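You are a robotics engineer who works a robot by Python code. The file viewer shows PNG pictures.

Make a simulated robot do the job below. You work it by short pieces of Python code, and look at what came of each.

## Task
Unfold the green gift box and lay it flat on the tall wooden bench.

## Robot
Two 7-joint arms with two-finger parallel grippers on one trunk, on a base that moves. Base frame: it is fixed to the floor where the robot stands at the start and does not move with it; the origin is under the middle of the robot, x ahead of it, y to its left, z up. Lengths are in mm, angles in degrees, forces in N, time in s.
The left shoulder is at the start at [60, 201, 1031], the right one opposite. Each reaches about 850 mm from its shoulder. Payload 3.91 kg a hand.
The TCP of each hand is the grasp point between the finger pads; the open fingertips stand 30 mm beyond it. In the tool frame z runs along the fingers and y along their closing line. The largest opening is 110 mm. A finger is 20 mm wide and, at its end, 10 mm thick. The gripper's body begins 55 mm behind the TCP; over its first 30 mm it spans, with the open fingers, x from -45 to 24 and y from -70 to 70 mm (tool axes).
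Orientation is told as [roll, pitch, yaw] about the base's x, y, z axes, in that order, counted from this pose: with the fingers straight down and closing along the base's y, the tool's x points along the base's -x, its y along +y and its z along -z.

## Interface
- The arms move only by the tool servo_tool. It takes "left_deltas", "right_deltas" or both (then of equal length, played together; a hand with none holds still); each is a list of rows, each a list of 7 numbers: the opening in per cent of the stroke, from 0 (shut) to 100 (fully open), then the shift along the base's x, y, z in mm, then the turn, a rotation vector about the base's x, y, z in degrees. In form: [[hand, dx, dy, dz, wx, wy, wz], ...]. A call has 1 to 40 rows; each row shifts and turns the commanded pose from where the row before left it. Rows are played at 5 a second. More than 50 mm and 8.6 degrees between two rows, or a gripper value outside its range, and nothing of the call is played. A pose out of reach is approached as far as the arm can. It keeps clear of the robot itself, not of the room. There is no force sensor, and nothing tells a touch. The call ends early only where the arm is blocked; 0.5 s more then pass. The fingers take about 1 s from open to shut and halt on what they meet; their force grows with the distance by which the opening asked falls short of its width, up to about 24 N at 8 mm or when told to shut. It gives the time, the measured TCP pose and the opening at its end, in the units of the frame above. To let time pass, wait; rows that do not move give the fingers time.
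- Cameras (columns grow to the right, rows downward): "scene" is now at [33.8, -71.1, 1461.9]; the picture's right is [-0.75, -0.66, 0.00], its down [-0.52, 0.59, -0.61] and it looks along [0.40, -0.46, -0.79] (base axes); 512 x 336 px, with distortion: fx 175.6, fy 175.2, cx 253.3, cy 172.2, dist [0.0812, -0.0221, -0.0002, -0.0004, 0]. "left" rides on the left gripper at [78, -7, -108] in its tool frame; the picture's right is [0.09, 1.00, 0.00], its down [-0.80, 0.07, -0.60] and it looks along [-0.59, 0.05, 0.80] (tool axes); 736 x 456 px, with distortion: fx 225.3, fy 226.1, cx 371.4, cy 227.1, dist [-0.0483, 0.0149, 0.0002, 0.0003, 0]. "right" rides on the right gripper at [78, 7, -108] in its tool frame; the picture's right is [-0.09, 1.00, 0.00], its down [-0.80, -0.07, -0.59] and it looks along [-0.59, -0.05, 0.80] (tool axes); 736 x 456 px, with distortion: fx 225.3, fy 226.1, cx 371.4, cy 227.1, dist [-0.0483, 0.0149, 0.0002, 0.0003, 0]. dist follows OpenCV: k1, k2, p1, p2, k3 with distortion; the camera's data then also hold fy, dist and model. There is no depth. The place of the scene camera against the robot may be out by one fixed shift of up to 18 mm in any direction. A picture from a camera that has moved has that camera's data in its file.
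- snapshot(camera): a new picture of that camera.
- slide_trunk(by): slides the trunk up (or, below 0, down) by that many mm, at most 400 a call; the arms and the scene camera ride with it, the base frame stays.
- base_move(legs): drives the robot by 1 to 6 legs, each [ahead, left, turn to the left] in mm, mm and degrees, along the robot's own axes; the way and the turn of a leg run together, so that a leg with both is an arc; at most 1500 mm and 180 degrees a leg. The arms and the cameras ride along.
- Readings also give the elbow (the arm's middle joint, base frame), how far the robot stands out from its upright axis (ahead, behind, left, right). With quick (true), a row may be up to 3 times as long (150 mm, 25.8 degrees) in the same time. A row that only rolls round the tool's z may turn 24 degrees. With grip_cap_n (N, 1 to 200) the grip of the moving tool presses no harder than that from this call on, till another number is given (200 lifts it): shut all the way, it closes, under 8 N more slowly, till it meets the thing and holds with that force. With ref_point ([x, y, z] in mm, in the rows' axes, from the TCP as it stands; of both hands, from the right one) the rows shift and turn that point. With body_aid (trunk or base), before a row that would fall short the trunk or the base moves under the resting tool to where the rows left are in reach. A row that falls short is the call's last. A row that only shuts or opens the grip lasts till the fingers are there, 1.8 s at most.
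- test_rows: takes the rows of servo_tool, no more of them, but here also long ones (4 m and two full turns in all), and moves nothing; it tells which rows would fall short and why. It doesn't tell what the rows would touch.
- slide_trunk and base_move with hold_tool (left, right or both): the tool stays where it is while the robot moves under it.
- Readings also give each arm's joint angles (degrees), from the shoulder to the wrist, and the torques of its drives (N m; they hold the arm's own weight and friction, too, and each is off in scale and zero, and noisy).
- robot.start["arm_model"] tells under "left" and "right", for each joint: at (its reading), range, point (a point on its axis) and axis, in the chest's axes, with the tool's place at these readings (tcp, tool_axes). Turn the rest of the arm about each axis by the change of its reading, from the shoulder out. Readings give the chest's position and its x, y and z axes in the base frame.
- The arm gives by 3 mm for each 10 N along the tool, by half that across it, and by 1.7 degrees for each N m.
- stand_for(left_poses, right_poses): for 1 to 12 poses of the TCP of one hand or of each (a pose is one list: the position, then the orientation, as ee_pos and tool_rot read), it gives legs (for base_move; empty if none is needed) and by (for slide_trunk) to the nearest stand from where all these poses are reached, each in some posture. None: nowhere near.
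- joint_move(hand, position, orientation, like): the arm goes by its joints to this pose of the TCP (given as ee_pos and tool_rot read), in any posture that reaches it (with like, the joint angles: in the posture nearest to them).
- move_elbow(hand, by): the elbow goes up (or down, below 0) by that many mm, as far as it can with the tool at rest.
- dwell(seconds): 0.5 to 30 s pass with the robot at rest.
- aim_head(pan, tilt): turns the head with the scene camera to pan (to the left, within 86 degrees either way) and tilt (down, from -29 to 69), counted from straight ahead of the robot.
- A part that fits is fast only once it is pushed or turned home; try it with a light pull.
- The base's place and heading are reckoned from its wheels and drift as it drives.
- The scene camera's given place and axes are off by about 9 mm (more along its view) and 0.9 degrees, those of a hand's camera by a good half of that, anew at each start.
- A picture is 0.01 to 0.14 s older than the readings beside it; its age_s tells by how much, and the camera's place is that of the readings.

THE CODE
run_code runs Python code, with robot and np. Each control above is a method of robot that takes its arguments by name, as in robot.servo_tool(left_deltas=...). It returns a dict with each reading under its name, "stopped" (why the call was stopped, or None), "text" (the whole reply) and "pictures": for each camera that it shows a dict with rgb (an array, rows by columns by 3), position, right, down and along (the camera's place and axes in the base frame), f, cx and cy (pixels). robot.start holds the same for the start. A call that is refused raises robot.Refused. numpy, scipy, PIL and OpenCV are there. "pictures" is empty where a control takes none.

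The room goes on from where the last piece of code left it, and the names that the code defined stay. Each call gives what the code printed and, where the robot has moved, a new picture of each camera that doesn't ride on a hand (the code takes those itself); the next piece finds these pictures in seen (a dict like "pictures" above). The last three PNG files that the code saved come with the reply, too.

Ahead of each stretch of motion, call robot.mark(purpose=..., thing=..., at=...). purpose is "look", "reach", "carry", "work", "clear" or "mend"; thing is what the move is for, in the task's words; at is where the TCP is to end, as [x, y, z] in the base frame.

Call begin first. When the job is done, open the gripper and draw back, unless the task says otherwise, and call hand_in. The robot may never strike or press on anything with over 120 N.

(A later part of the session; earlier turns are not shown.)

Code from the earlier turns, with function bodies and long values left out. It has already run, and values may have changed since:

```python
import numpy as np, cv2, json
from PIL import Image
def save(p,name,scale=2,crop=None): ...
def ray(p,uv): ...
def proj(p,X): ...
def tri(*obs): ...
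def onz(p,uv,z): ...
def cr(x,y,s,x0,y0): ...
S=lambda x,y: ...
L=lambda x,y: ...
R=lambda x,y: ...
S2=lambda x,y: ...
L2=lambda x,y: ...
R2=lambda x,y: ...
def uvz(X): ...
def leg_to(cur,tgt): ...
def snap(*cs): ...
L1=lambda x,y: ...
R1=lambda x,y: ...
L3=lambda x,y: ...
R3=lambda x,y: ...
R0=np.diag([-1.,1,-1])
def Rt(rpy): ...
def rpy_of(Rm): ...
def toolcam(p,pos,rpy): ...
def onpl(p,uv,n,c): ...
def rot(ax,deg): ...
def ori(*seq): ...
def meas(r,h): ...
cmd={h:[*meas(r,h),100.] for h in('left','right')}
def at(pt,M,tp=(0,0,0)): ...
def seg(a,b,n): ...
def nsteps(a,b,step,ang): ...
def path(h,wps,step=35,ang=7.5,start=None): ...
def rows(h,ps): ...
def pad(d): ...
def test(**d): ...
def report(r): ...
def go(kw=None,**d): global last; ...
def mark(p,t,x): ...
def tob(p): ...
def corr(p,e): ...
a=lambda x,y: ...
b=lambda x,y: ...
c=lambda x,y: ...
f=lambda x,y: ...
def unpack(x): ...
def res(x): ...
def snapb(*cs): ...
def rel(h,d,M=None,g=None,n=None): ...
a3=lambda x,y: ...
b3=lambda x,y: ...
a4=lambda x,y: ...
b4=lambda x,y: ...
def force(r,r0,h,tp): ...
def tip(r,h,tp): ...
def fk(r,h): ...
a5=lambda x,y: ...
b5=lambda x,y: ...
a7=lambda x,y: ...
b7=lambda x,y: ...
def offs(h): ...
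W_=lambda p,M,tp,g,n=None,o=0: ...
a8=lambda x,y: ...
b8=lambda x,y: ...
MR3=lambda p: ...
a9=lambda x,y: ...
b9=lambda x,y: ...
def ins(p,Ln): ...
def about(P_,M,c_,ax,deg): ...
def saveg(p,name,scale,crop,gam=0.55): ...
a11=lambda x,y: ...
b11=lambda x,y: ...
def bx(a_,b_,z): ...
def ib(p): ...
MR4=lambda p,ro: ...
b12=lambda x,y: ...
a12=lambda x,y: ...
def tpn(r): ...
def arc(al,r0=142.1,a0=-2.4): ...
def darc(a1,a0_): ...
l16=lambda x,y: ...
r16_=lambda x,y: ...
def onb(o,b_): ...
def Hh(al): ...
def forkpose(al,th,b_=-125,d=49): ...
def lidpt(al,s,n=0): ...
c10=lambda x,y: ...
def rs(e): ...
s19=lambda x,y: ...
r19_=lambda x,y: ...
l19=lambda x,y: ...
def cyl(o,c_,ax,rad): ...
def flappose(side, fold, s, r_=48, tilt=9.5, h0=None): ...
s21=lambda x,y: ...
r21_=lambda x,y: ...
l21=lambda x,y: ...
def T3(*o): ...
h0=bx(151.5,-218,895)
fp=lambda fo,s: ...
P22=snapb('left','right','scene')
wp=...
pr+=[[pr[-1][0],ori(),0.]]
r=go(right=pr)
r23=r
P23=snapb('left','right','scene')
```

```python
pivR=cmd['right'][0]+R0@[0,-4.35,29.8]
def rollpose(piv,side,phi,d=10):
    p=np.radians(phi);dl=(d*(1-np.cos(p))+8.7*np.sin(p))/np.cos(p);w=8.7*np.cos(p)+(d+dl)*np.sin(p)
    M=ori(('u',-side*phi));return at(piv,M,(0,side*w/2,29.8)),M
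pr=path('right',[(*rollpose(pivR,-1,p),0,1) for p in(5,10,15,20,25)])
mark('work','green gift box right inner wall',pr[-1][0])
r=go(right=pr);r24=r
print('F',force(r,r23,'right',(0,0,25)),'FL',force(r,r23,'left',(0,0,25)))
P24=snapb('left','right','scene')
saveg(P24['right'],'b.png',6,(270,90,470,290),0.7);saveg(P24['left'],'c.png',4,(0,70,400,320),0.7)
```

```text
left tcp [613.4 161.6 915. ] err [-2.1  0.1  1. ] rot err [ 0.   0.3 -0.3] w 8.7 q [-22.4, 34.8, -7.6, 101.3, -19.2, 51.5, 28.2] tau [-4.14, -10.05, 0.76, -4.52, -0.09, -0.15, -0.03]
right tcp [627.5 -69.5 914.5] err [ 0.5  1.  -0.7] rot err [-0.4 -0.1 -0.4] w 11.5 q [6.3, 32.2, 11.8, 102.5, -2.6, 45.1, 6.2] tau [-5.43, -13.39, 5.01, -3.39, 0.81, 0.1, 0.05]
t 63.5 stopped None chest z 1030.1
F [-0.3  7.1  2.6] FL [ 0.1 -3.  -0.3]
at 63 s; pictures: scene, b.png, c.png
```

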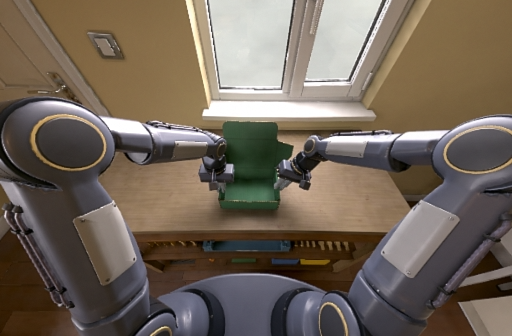

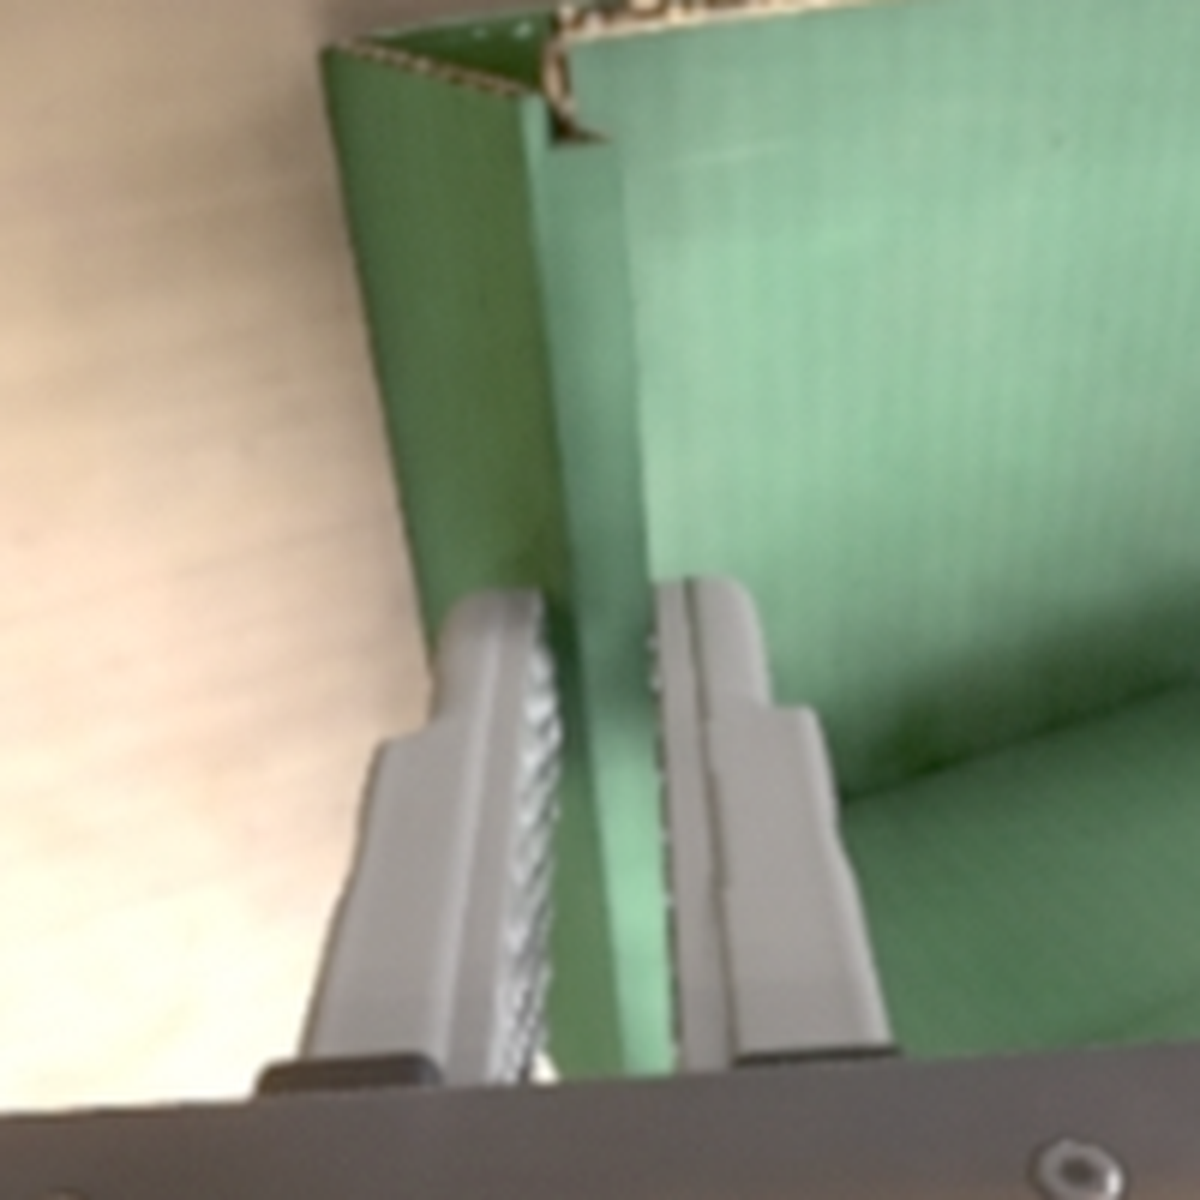

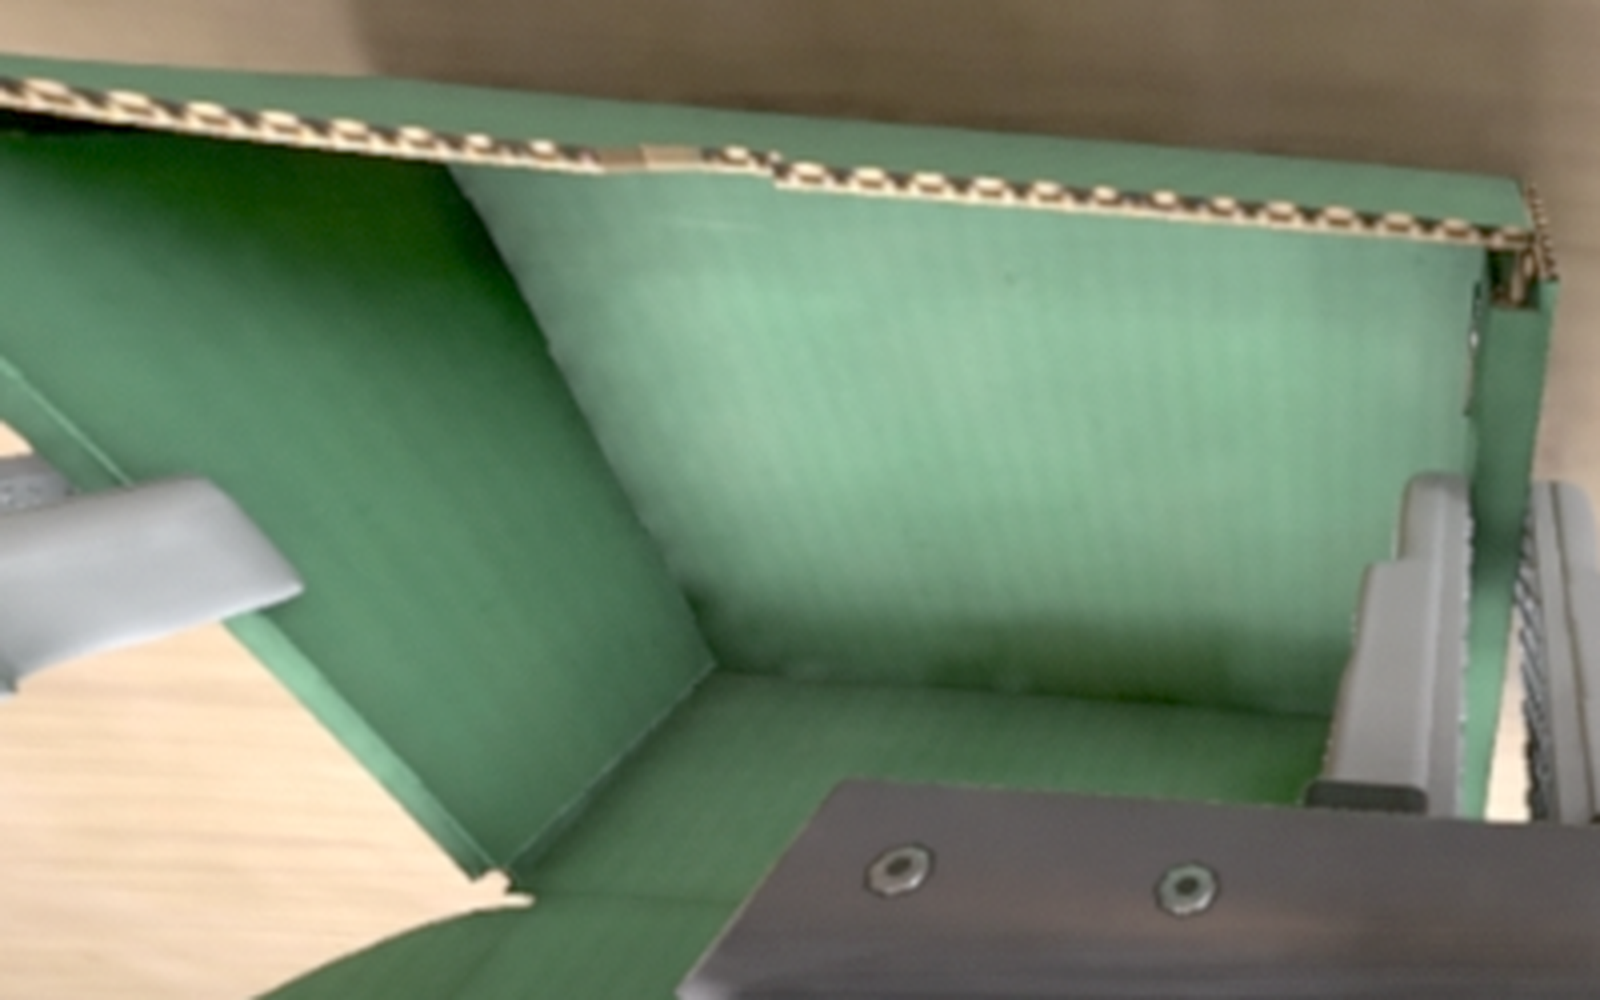

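```python
def side_by_side(ps,crop,scale,name,gam=.7):
    ims=[]
    for p in ps:
        im=Image.fromarray((255*(np.asarray(p['rgb'])/255.)**gam).astype(np.uint8)).crop(crop);ims.append(np.asarray(im.resize((im.width*scale,im.height*scale),Image.BICUBIC)))
    Image.fromarray(np.hstack(ims)).save(name)
side_by_side([P22['left'],P23['left'],P24['left']],(85,250,145,305),9,'a.png')
side_by_side([P22['left'],P23['left'],P24['left']],(105,105,190,245),6,'b.png',.5)
side_by_side([P23['right'],P24['right']],(340,85,390,135),14,'c.png',.6)
```

```text
at 63 s; pictures: a.png, b.png, c.png
```

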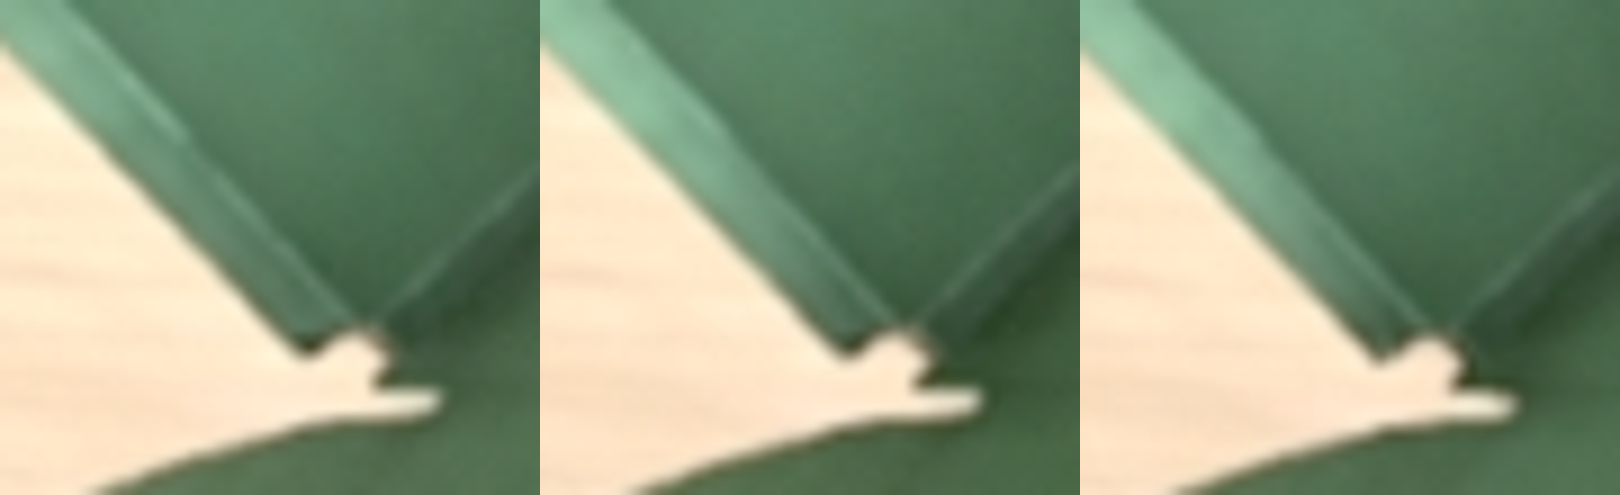

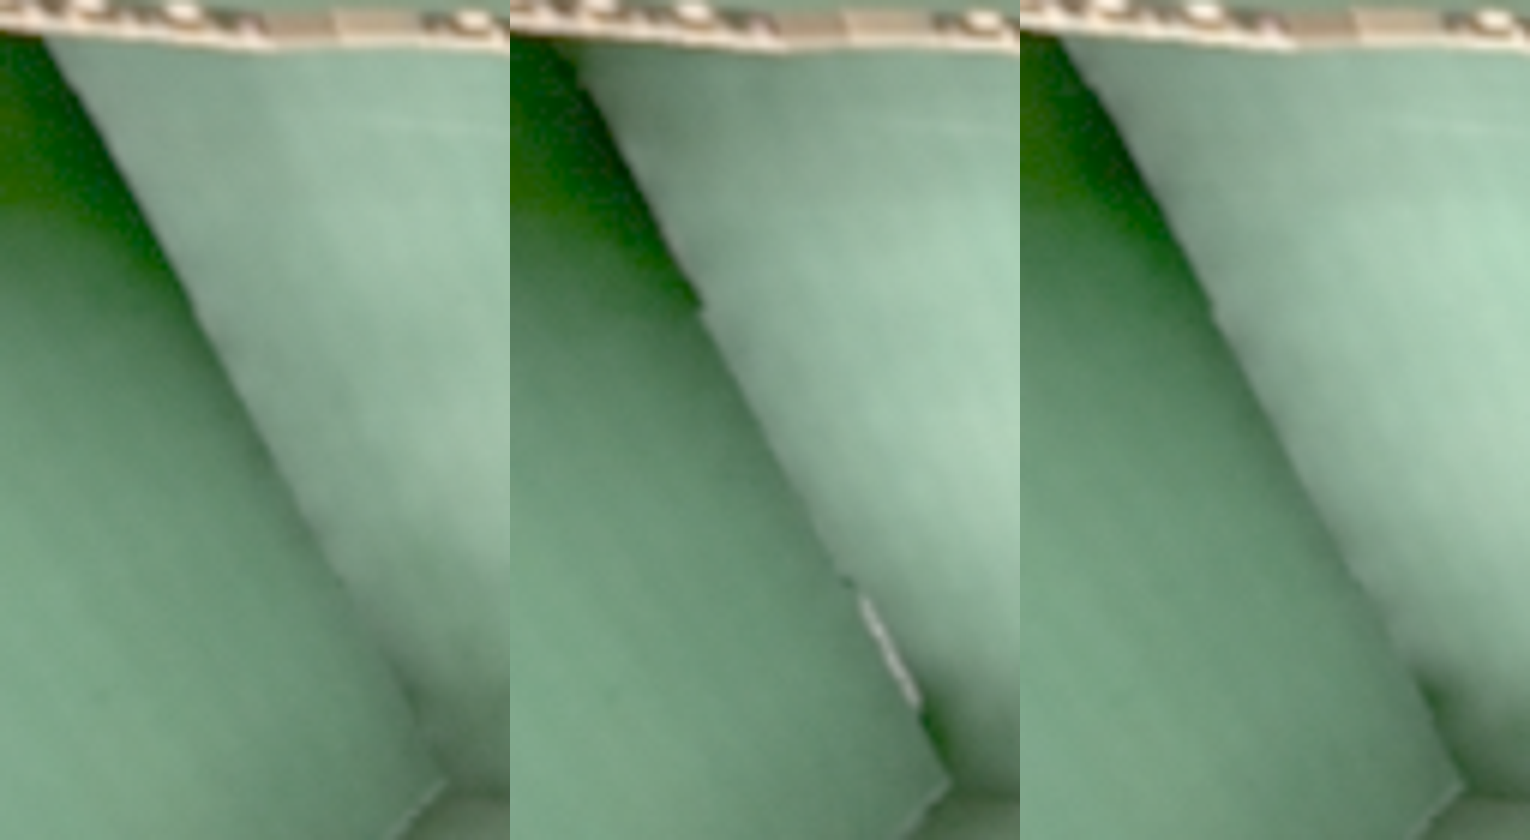

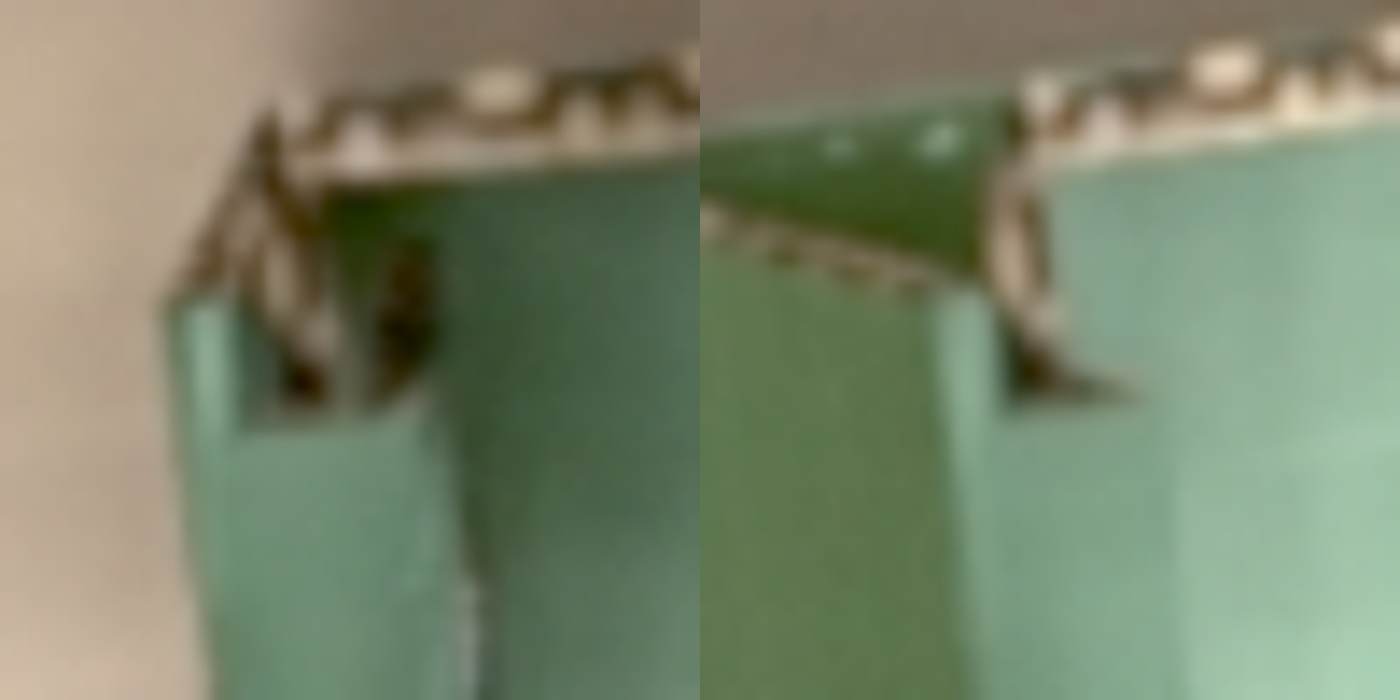

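```python
cornR=pivR+np.array([0,0,10.1])
def roll2(corn,side,phi,e=5.5):
    p=np.radians(abs(phi));M=ori(('u',-side*phi))
    if phi<=0:
        w=(8.7+e*np.sin(p))/np.cos(p);return at(corn,M,(0,side*w/2,29.8-e)),M
    w=7.5*np.cos(p)+(e+5)*np.sin(p)+1.2*max(0,1-phi/8);return at(corn-[0,0,e],M,(0,side*w/2,29.8)),M
wp=[(cmd['right'][0],cmd['right'][1],24,1),(*roll2(cornR,-1,0),24,3),(*roll2(cornR,-1,-25),24,3),(*roll2(cornR,-1,-25),0,1)]
wp+=[(*roll2(cornR,-1,p),0,1) for p in(-19,-13,-7,-1)]
pr=path('right',wp);test(right=pr)
mark('mend','green gift box right inner wall',pr[-1][0])
r=go(right=pr);r25=r
print('F',force(r,r23,'right',(0,0,25)),'FL',force(r,r23,'left',(0,0,25)))
P25=snapb('left','right','scene')
saveg(P25['right'],'b.png',6,(270,90,470,290),0.7);saveg(P25['left'],'c.png',4,(0,70,400,320),0.7)
side_by_side([P23['left'],P24['left'],P25['left']],(85,250,145,305),9,'a.png')
```

```text
every row is in reach
left tcp [613.5 161.4 915. ] err [-2.  -0.1  1. ] rot err [-0.2  0.2 -0.3] w 8.7 q [-22.4, 34.9, -7.5, 101.3, -19.1, 51.5, 28.2] tau [-3.79, -10.31, 0.22, -4.46, -0.35, 0.27, -0.11]
right tcp [627.2 -58.5 920.6] err [0.2 1.  1.1] rot err [-0.  -0.1 -0.1] w 8.5 q [-18.3, 35.4, -2.2, 98.7, -23.4, 54.2, 32.2] tau [-4.51, -13.15, 2.39, -3.91, -0.26, 0.1, 0.05]
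t 67.3 stopped None chest z 1030.1
F [-0.2  1.2  1.1] FL [-0.9 -0.9  1.3]
at 67 s; pictures: scene, b.png, c.png, a.png
```

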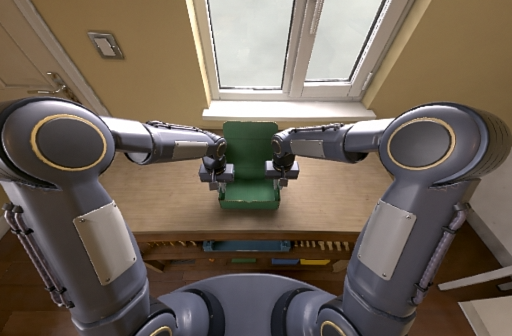

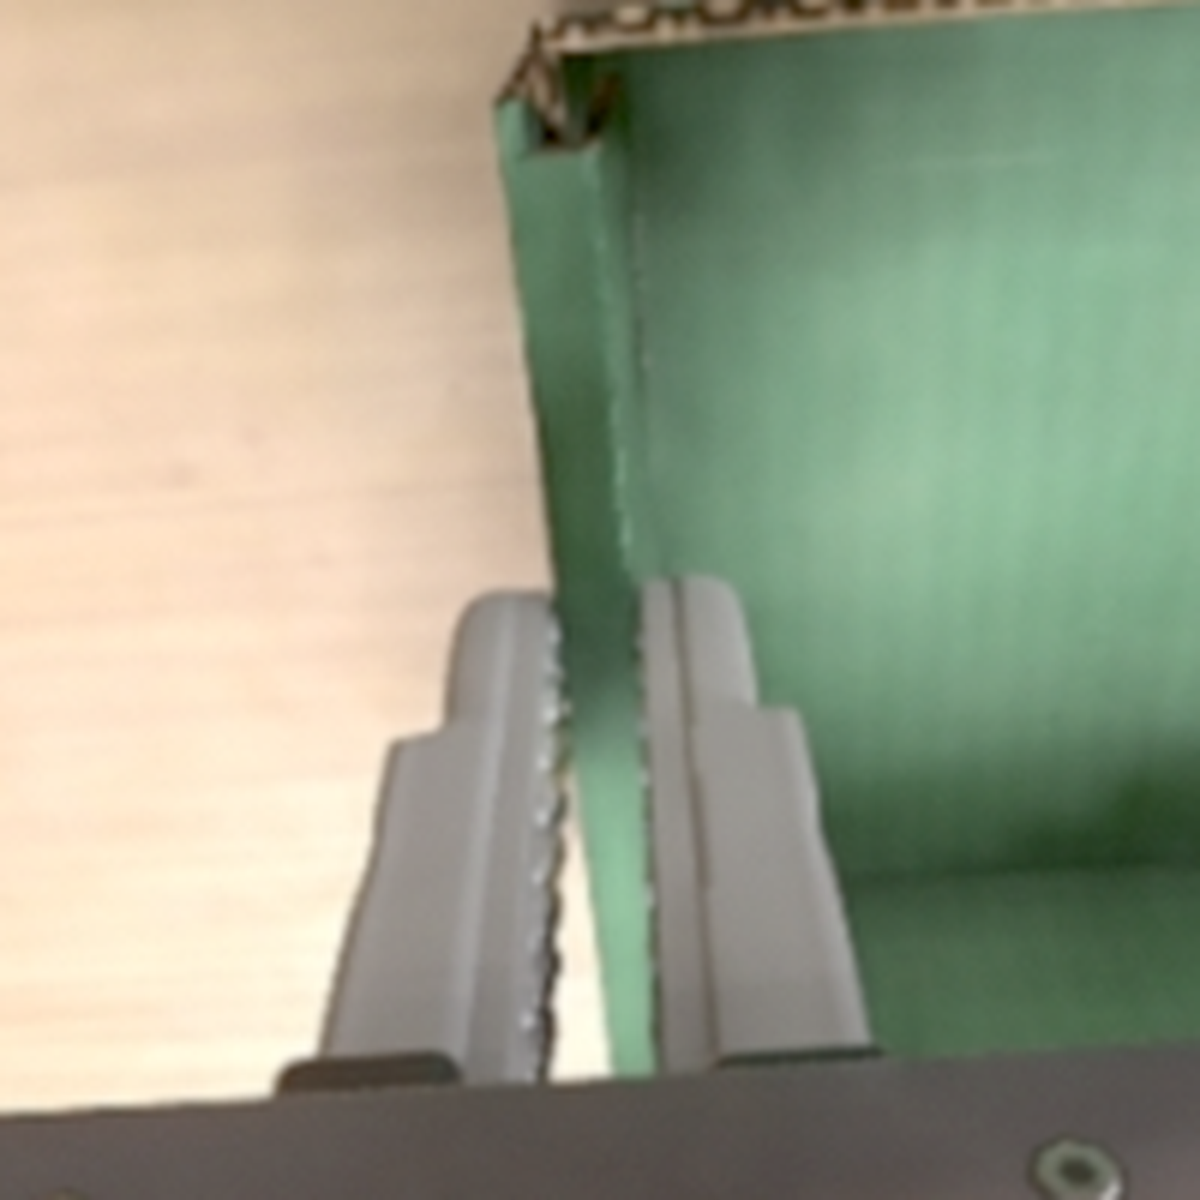

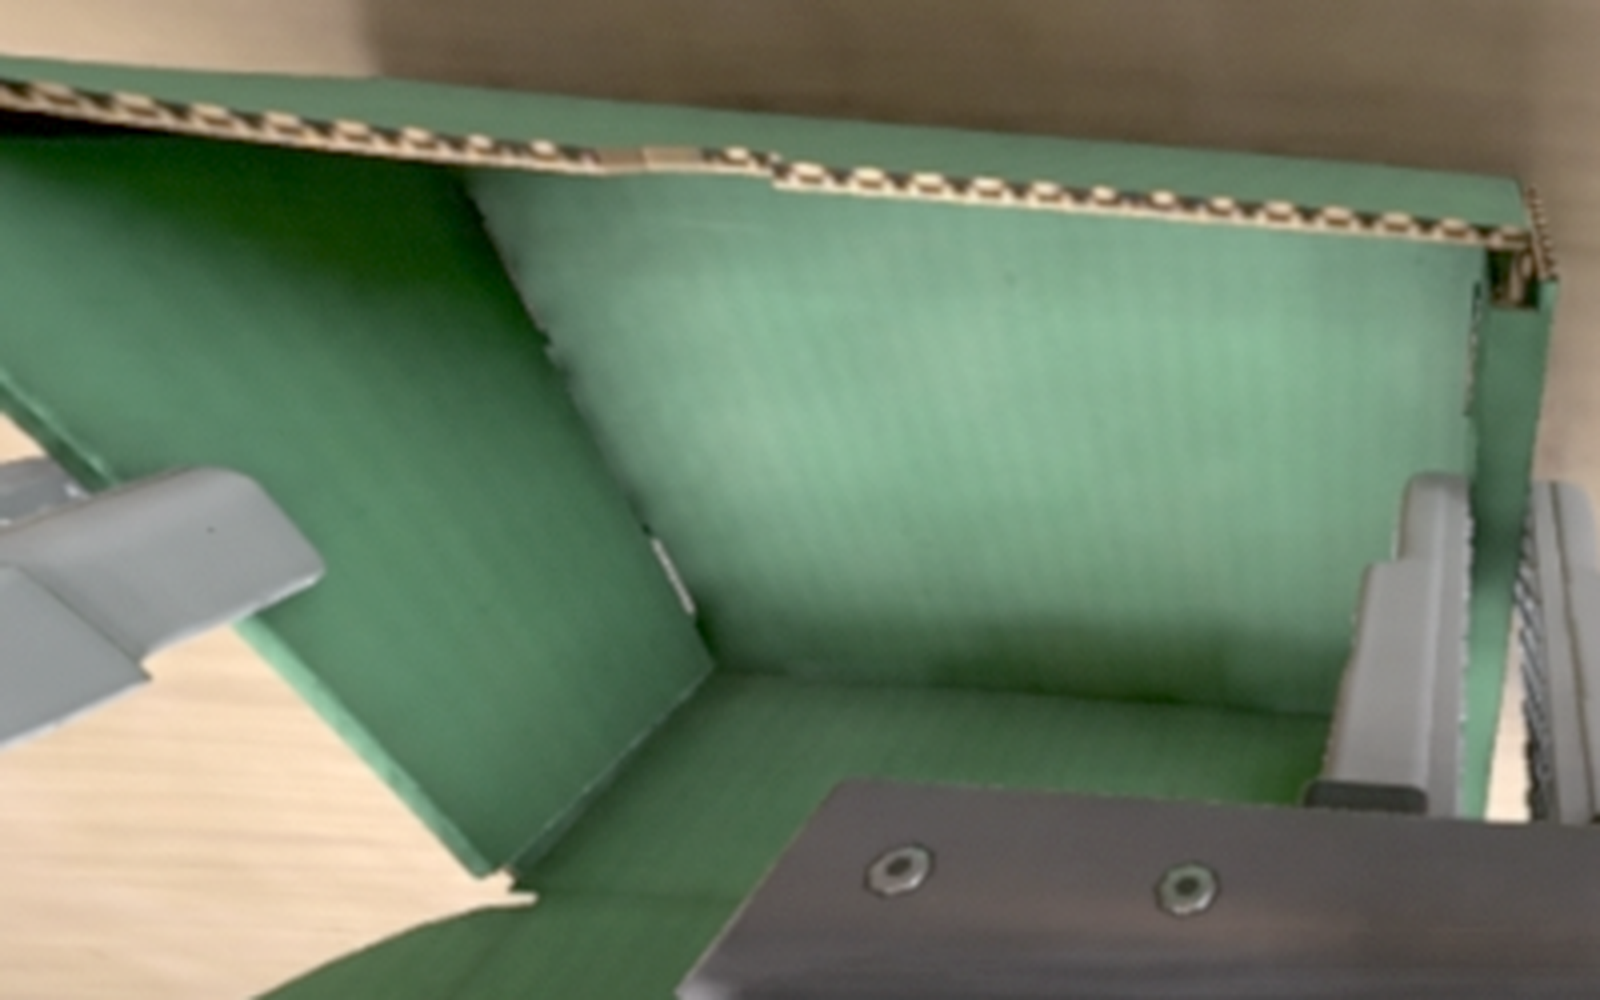

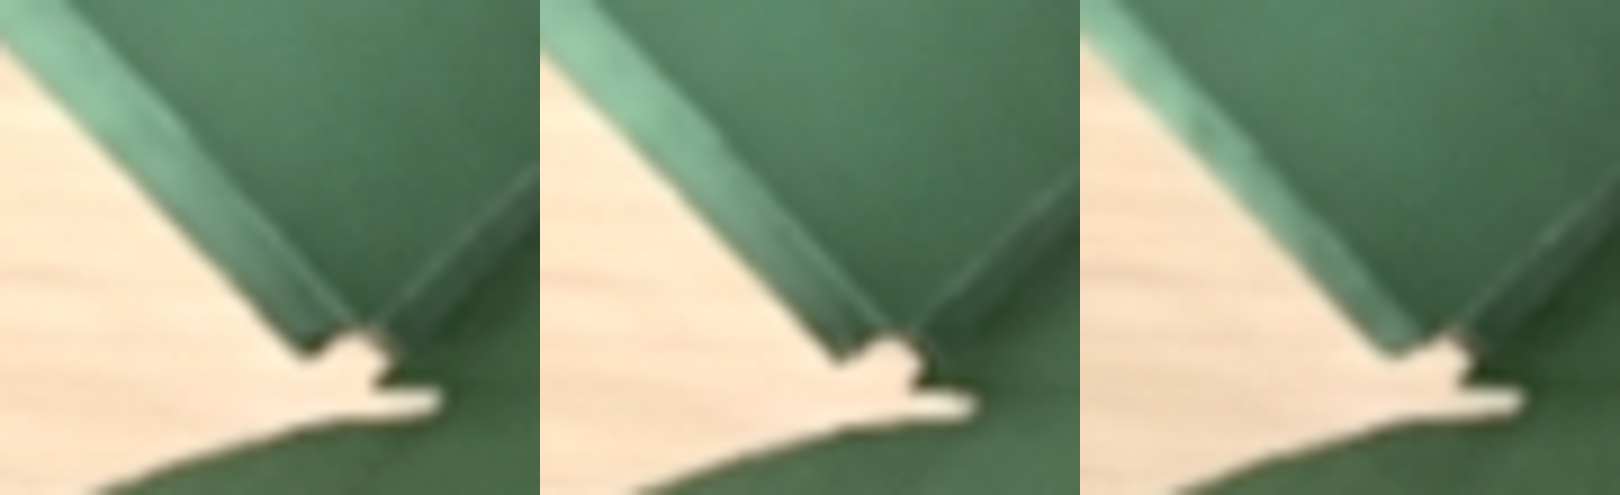

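```python
pr=path('right',[(*roll2(cornR,-1,p),0,1) for p in(5,11,17,23)])
mark('work','green gift box right inner wall',pr[-1][0])
r=go(right=pr);r26=r
print('F',force(r,r23,'right',(0,0,25)),'FL',force(r,r23,'left',(0,0,25)))
P26=snapb('left','right','scene')
saveg(P26['right'],'b.png',6,(270,90,470,290),0.7);saveg(P26['left'],'c.png',4,(0,70,400,320),0.7)
side_by_side([P23['left'],P25['left'],P26['left']],(85,250,145,305),9,'a.png')
```

```text
left tcp [613.4 162.  915. ] err [-2.1  0.5  1. ] rot err [ 0.   0.3 -0.3] w 8.7 q [-22.4, 34.9, -7.6, 101.3, -19.2, 51.5, 28.2] tau [-4.51, -10.48, 0.75, -4.03, -0.24, -0.47, 0.03]
right tcp [626.4 -70.1 919.4] err [-0.6  0.8  0. ] rot err [-0.2  0.  -0. ] w 9.6 q [3.7, 31.5, 9.7, 102.1, -3.3, 46.2, 7.4] tau [-4.83, -12.63, 4.54, -3.47, 0.69, -0.11, 0.06]
t 68.6 stopped None chest z 1030.2
F [0.5 7.1 0.3] FL [ 1.5 -3.  -2. ]
at 69 s; pictures: scene, b.png, c.png, a.png
```

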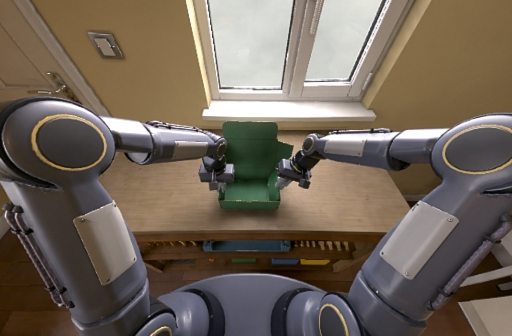

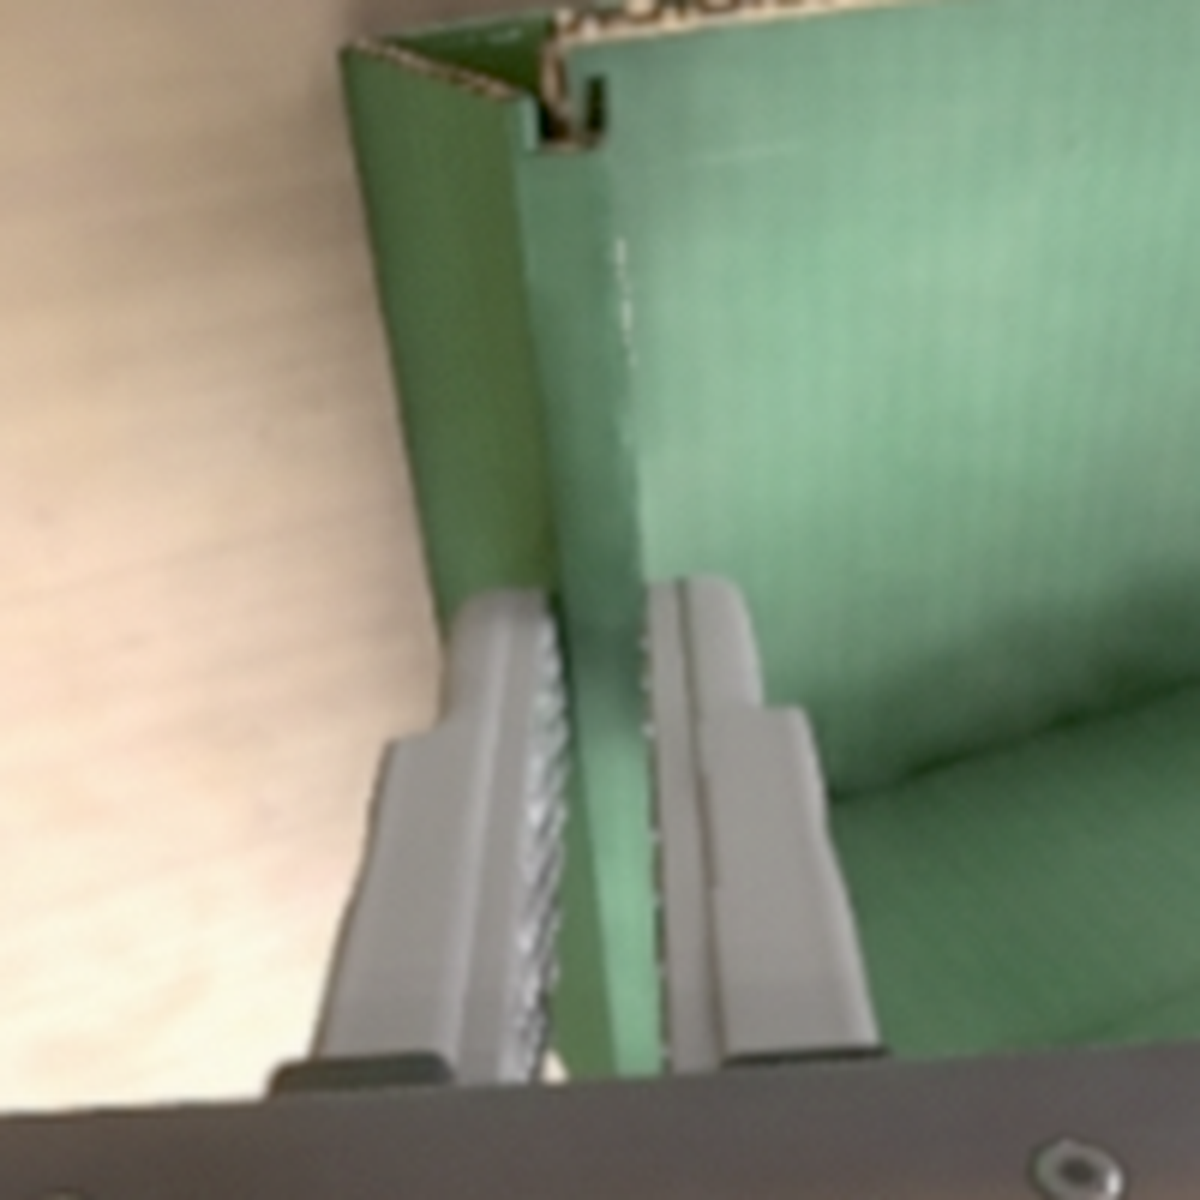

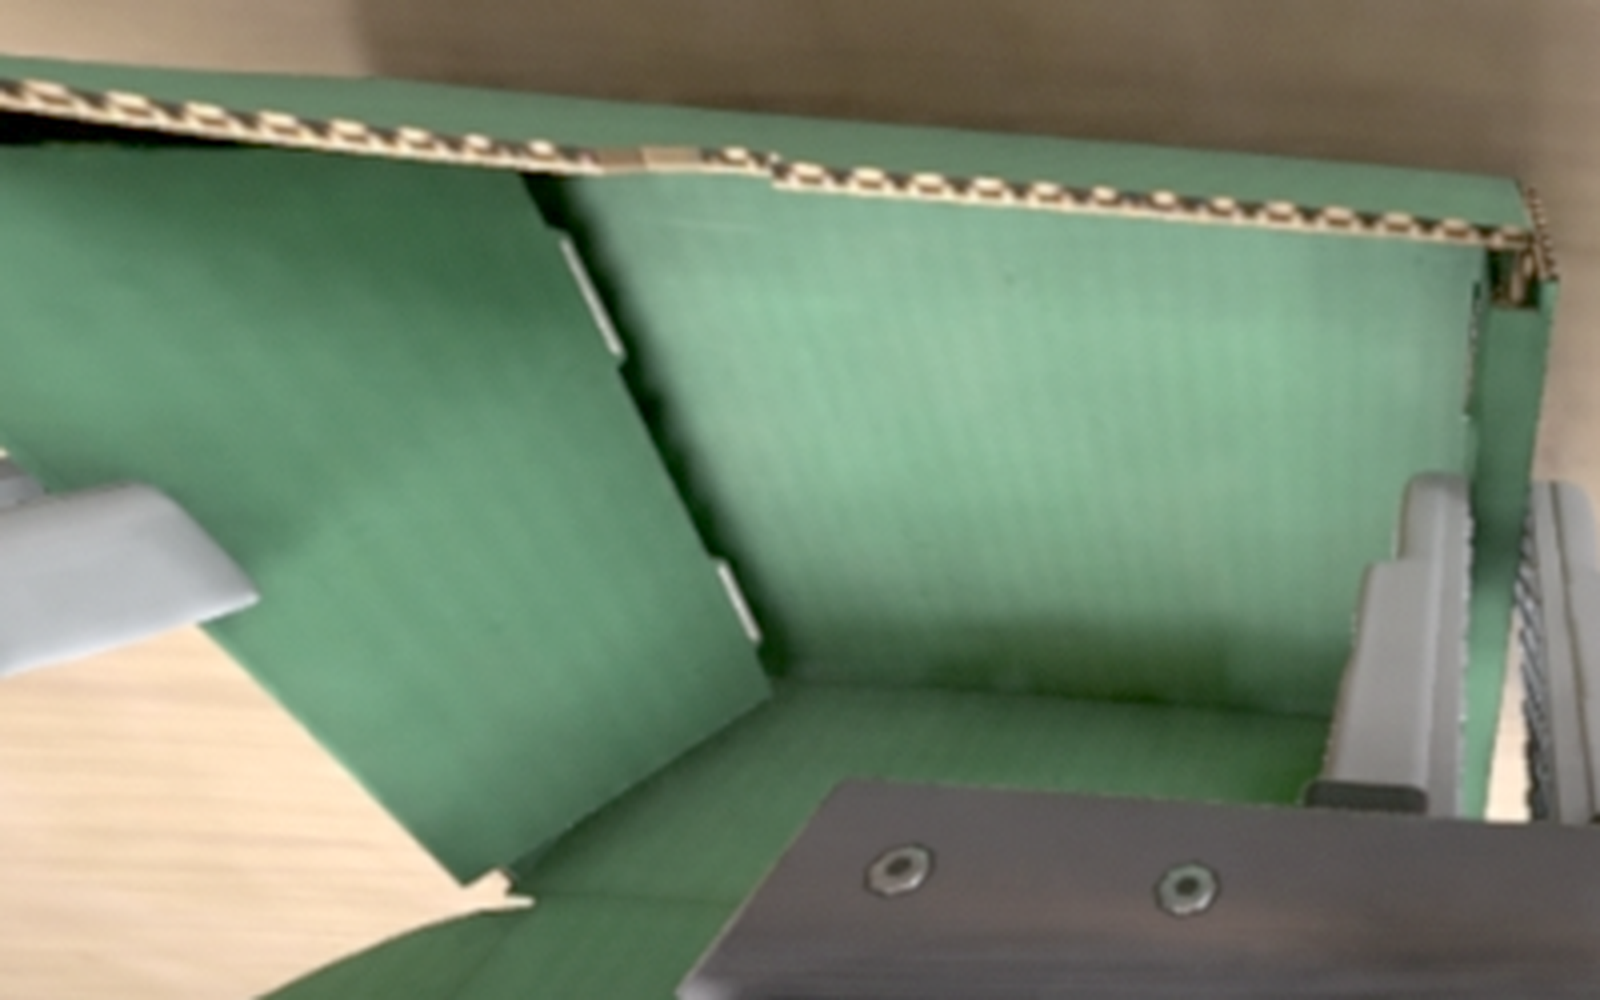

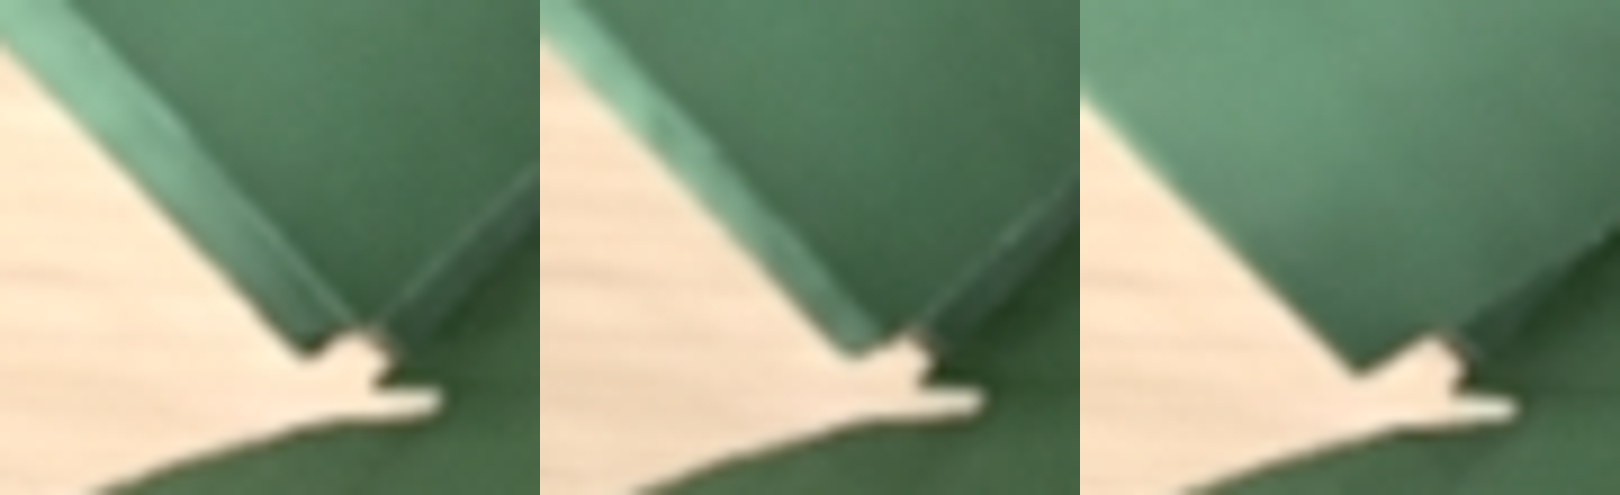

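```python
cornL=cmd['left'][0]+R0@[0,4.35,29.8]+np.array([0,0,11.1])
wp=[(cmd['left'][0],cmd['left'][1],24,1),(*roll2(cornL,1,-25),24,3),(*roll2(cornL,1,-25),0,1)]
wp+=[(*roll2(cornL,1,p),0,1) for p in(-19,-13,-7,-1,5,11,17,23)]
pl=path('left',wp);test(left=pl)
mark('work','green gift box left inner wall',pl[-1][0])
r=go(left=pl);r27=r
P27=snapb('left','right','scene')
saveg(P27['right'],'b.png',2,None,0.7);saveg(P27['left'],'c.png',2,None,0.7);saveg(P27['scene'],'a.png',8,(170,90,330,220),0.8)
```

```text
every row is in reach
left tcp [614.8 174.5 919.3] err [-0.7  2.1 -0.1] rot err [ 0.5  0.1 -0.2] w 10.0 q [-1.2, 30.3, 4.0, 104.1, 0.8, 45.8, 3.4] tau [-5.4, -11.92, 2.14, -5.02, 0.35, -0.22, 0.04]
right tcp [627.5 -68.7 920.8] err [0.5 2.3 1.4] rot err [-0.2  0.1 -0.1] w 9.6 q [3.6, 31.5, 9.8, 102.1, -3.2, 46.3, 7.5] tau [-5.07, -13.36, 3.68, -3.13, 0.42, 0.02, 0.05]
t 72.9 stopped None chest z 1030.2
at 73 s; pictures: scene, b.png, c.png, a.png
```

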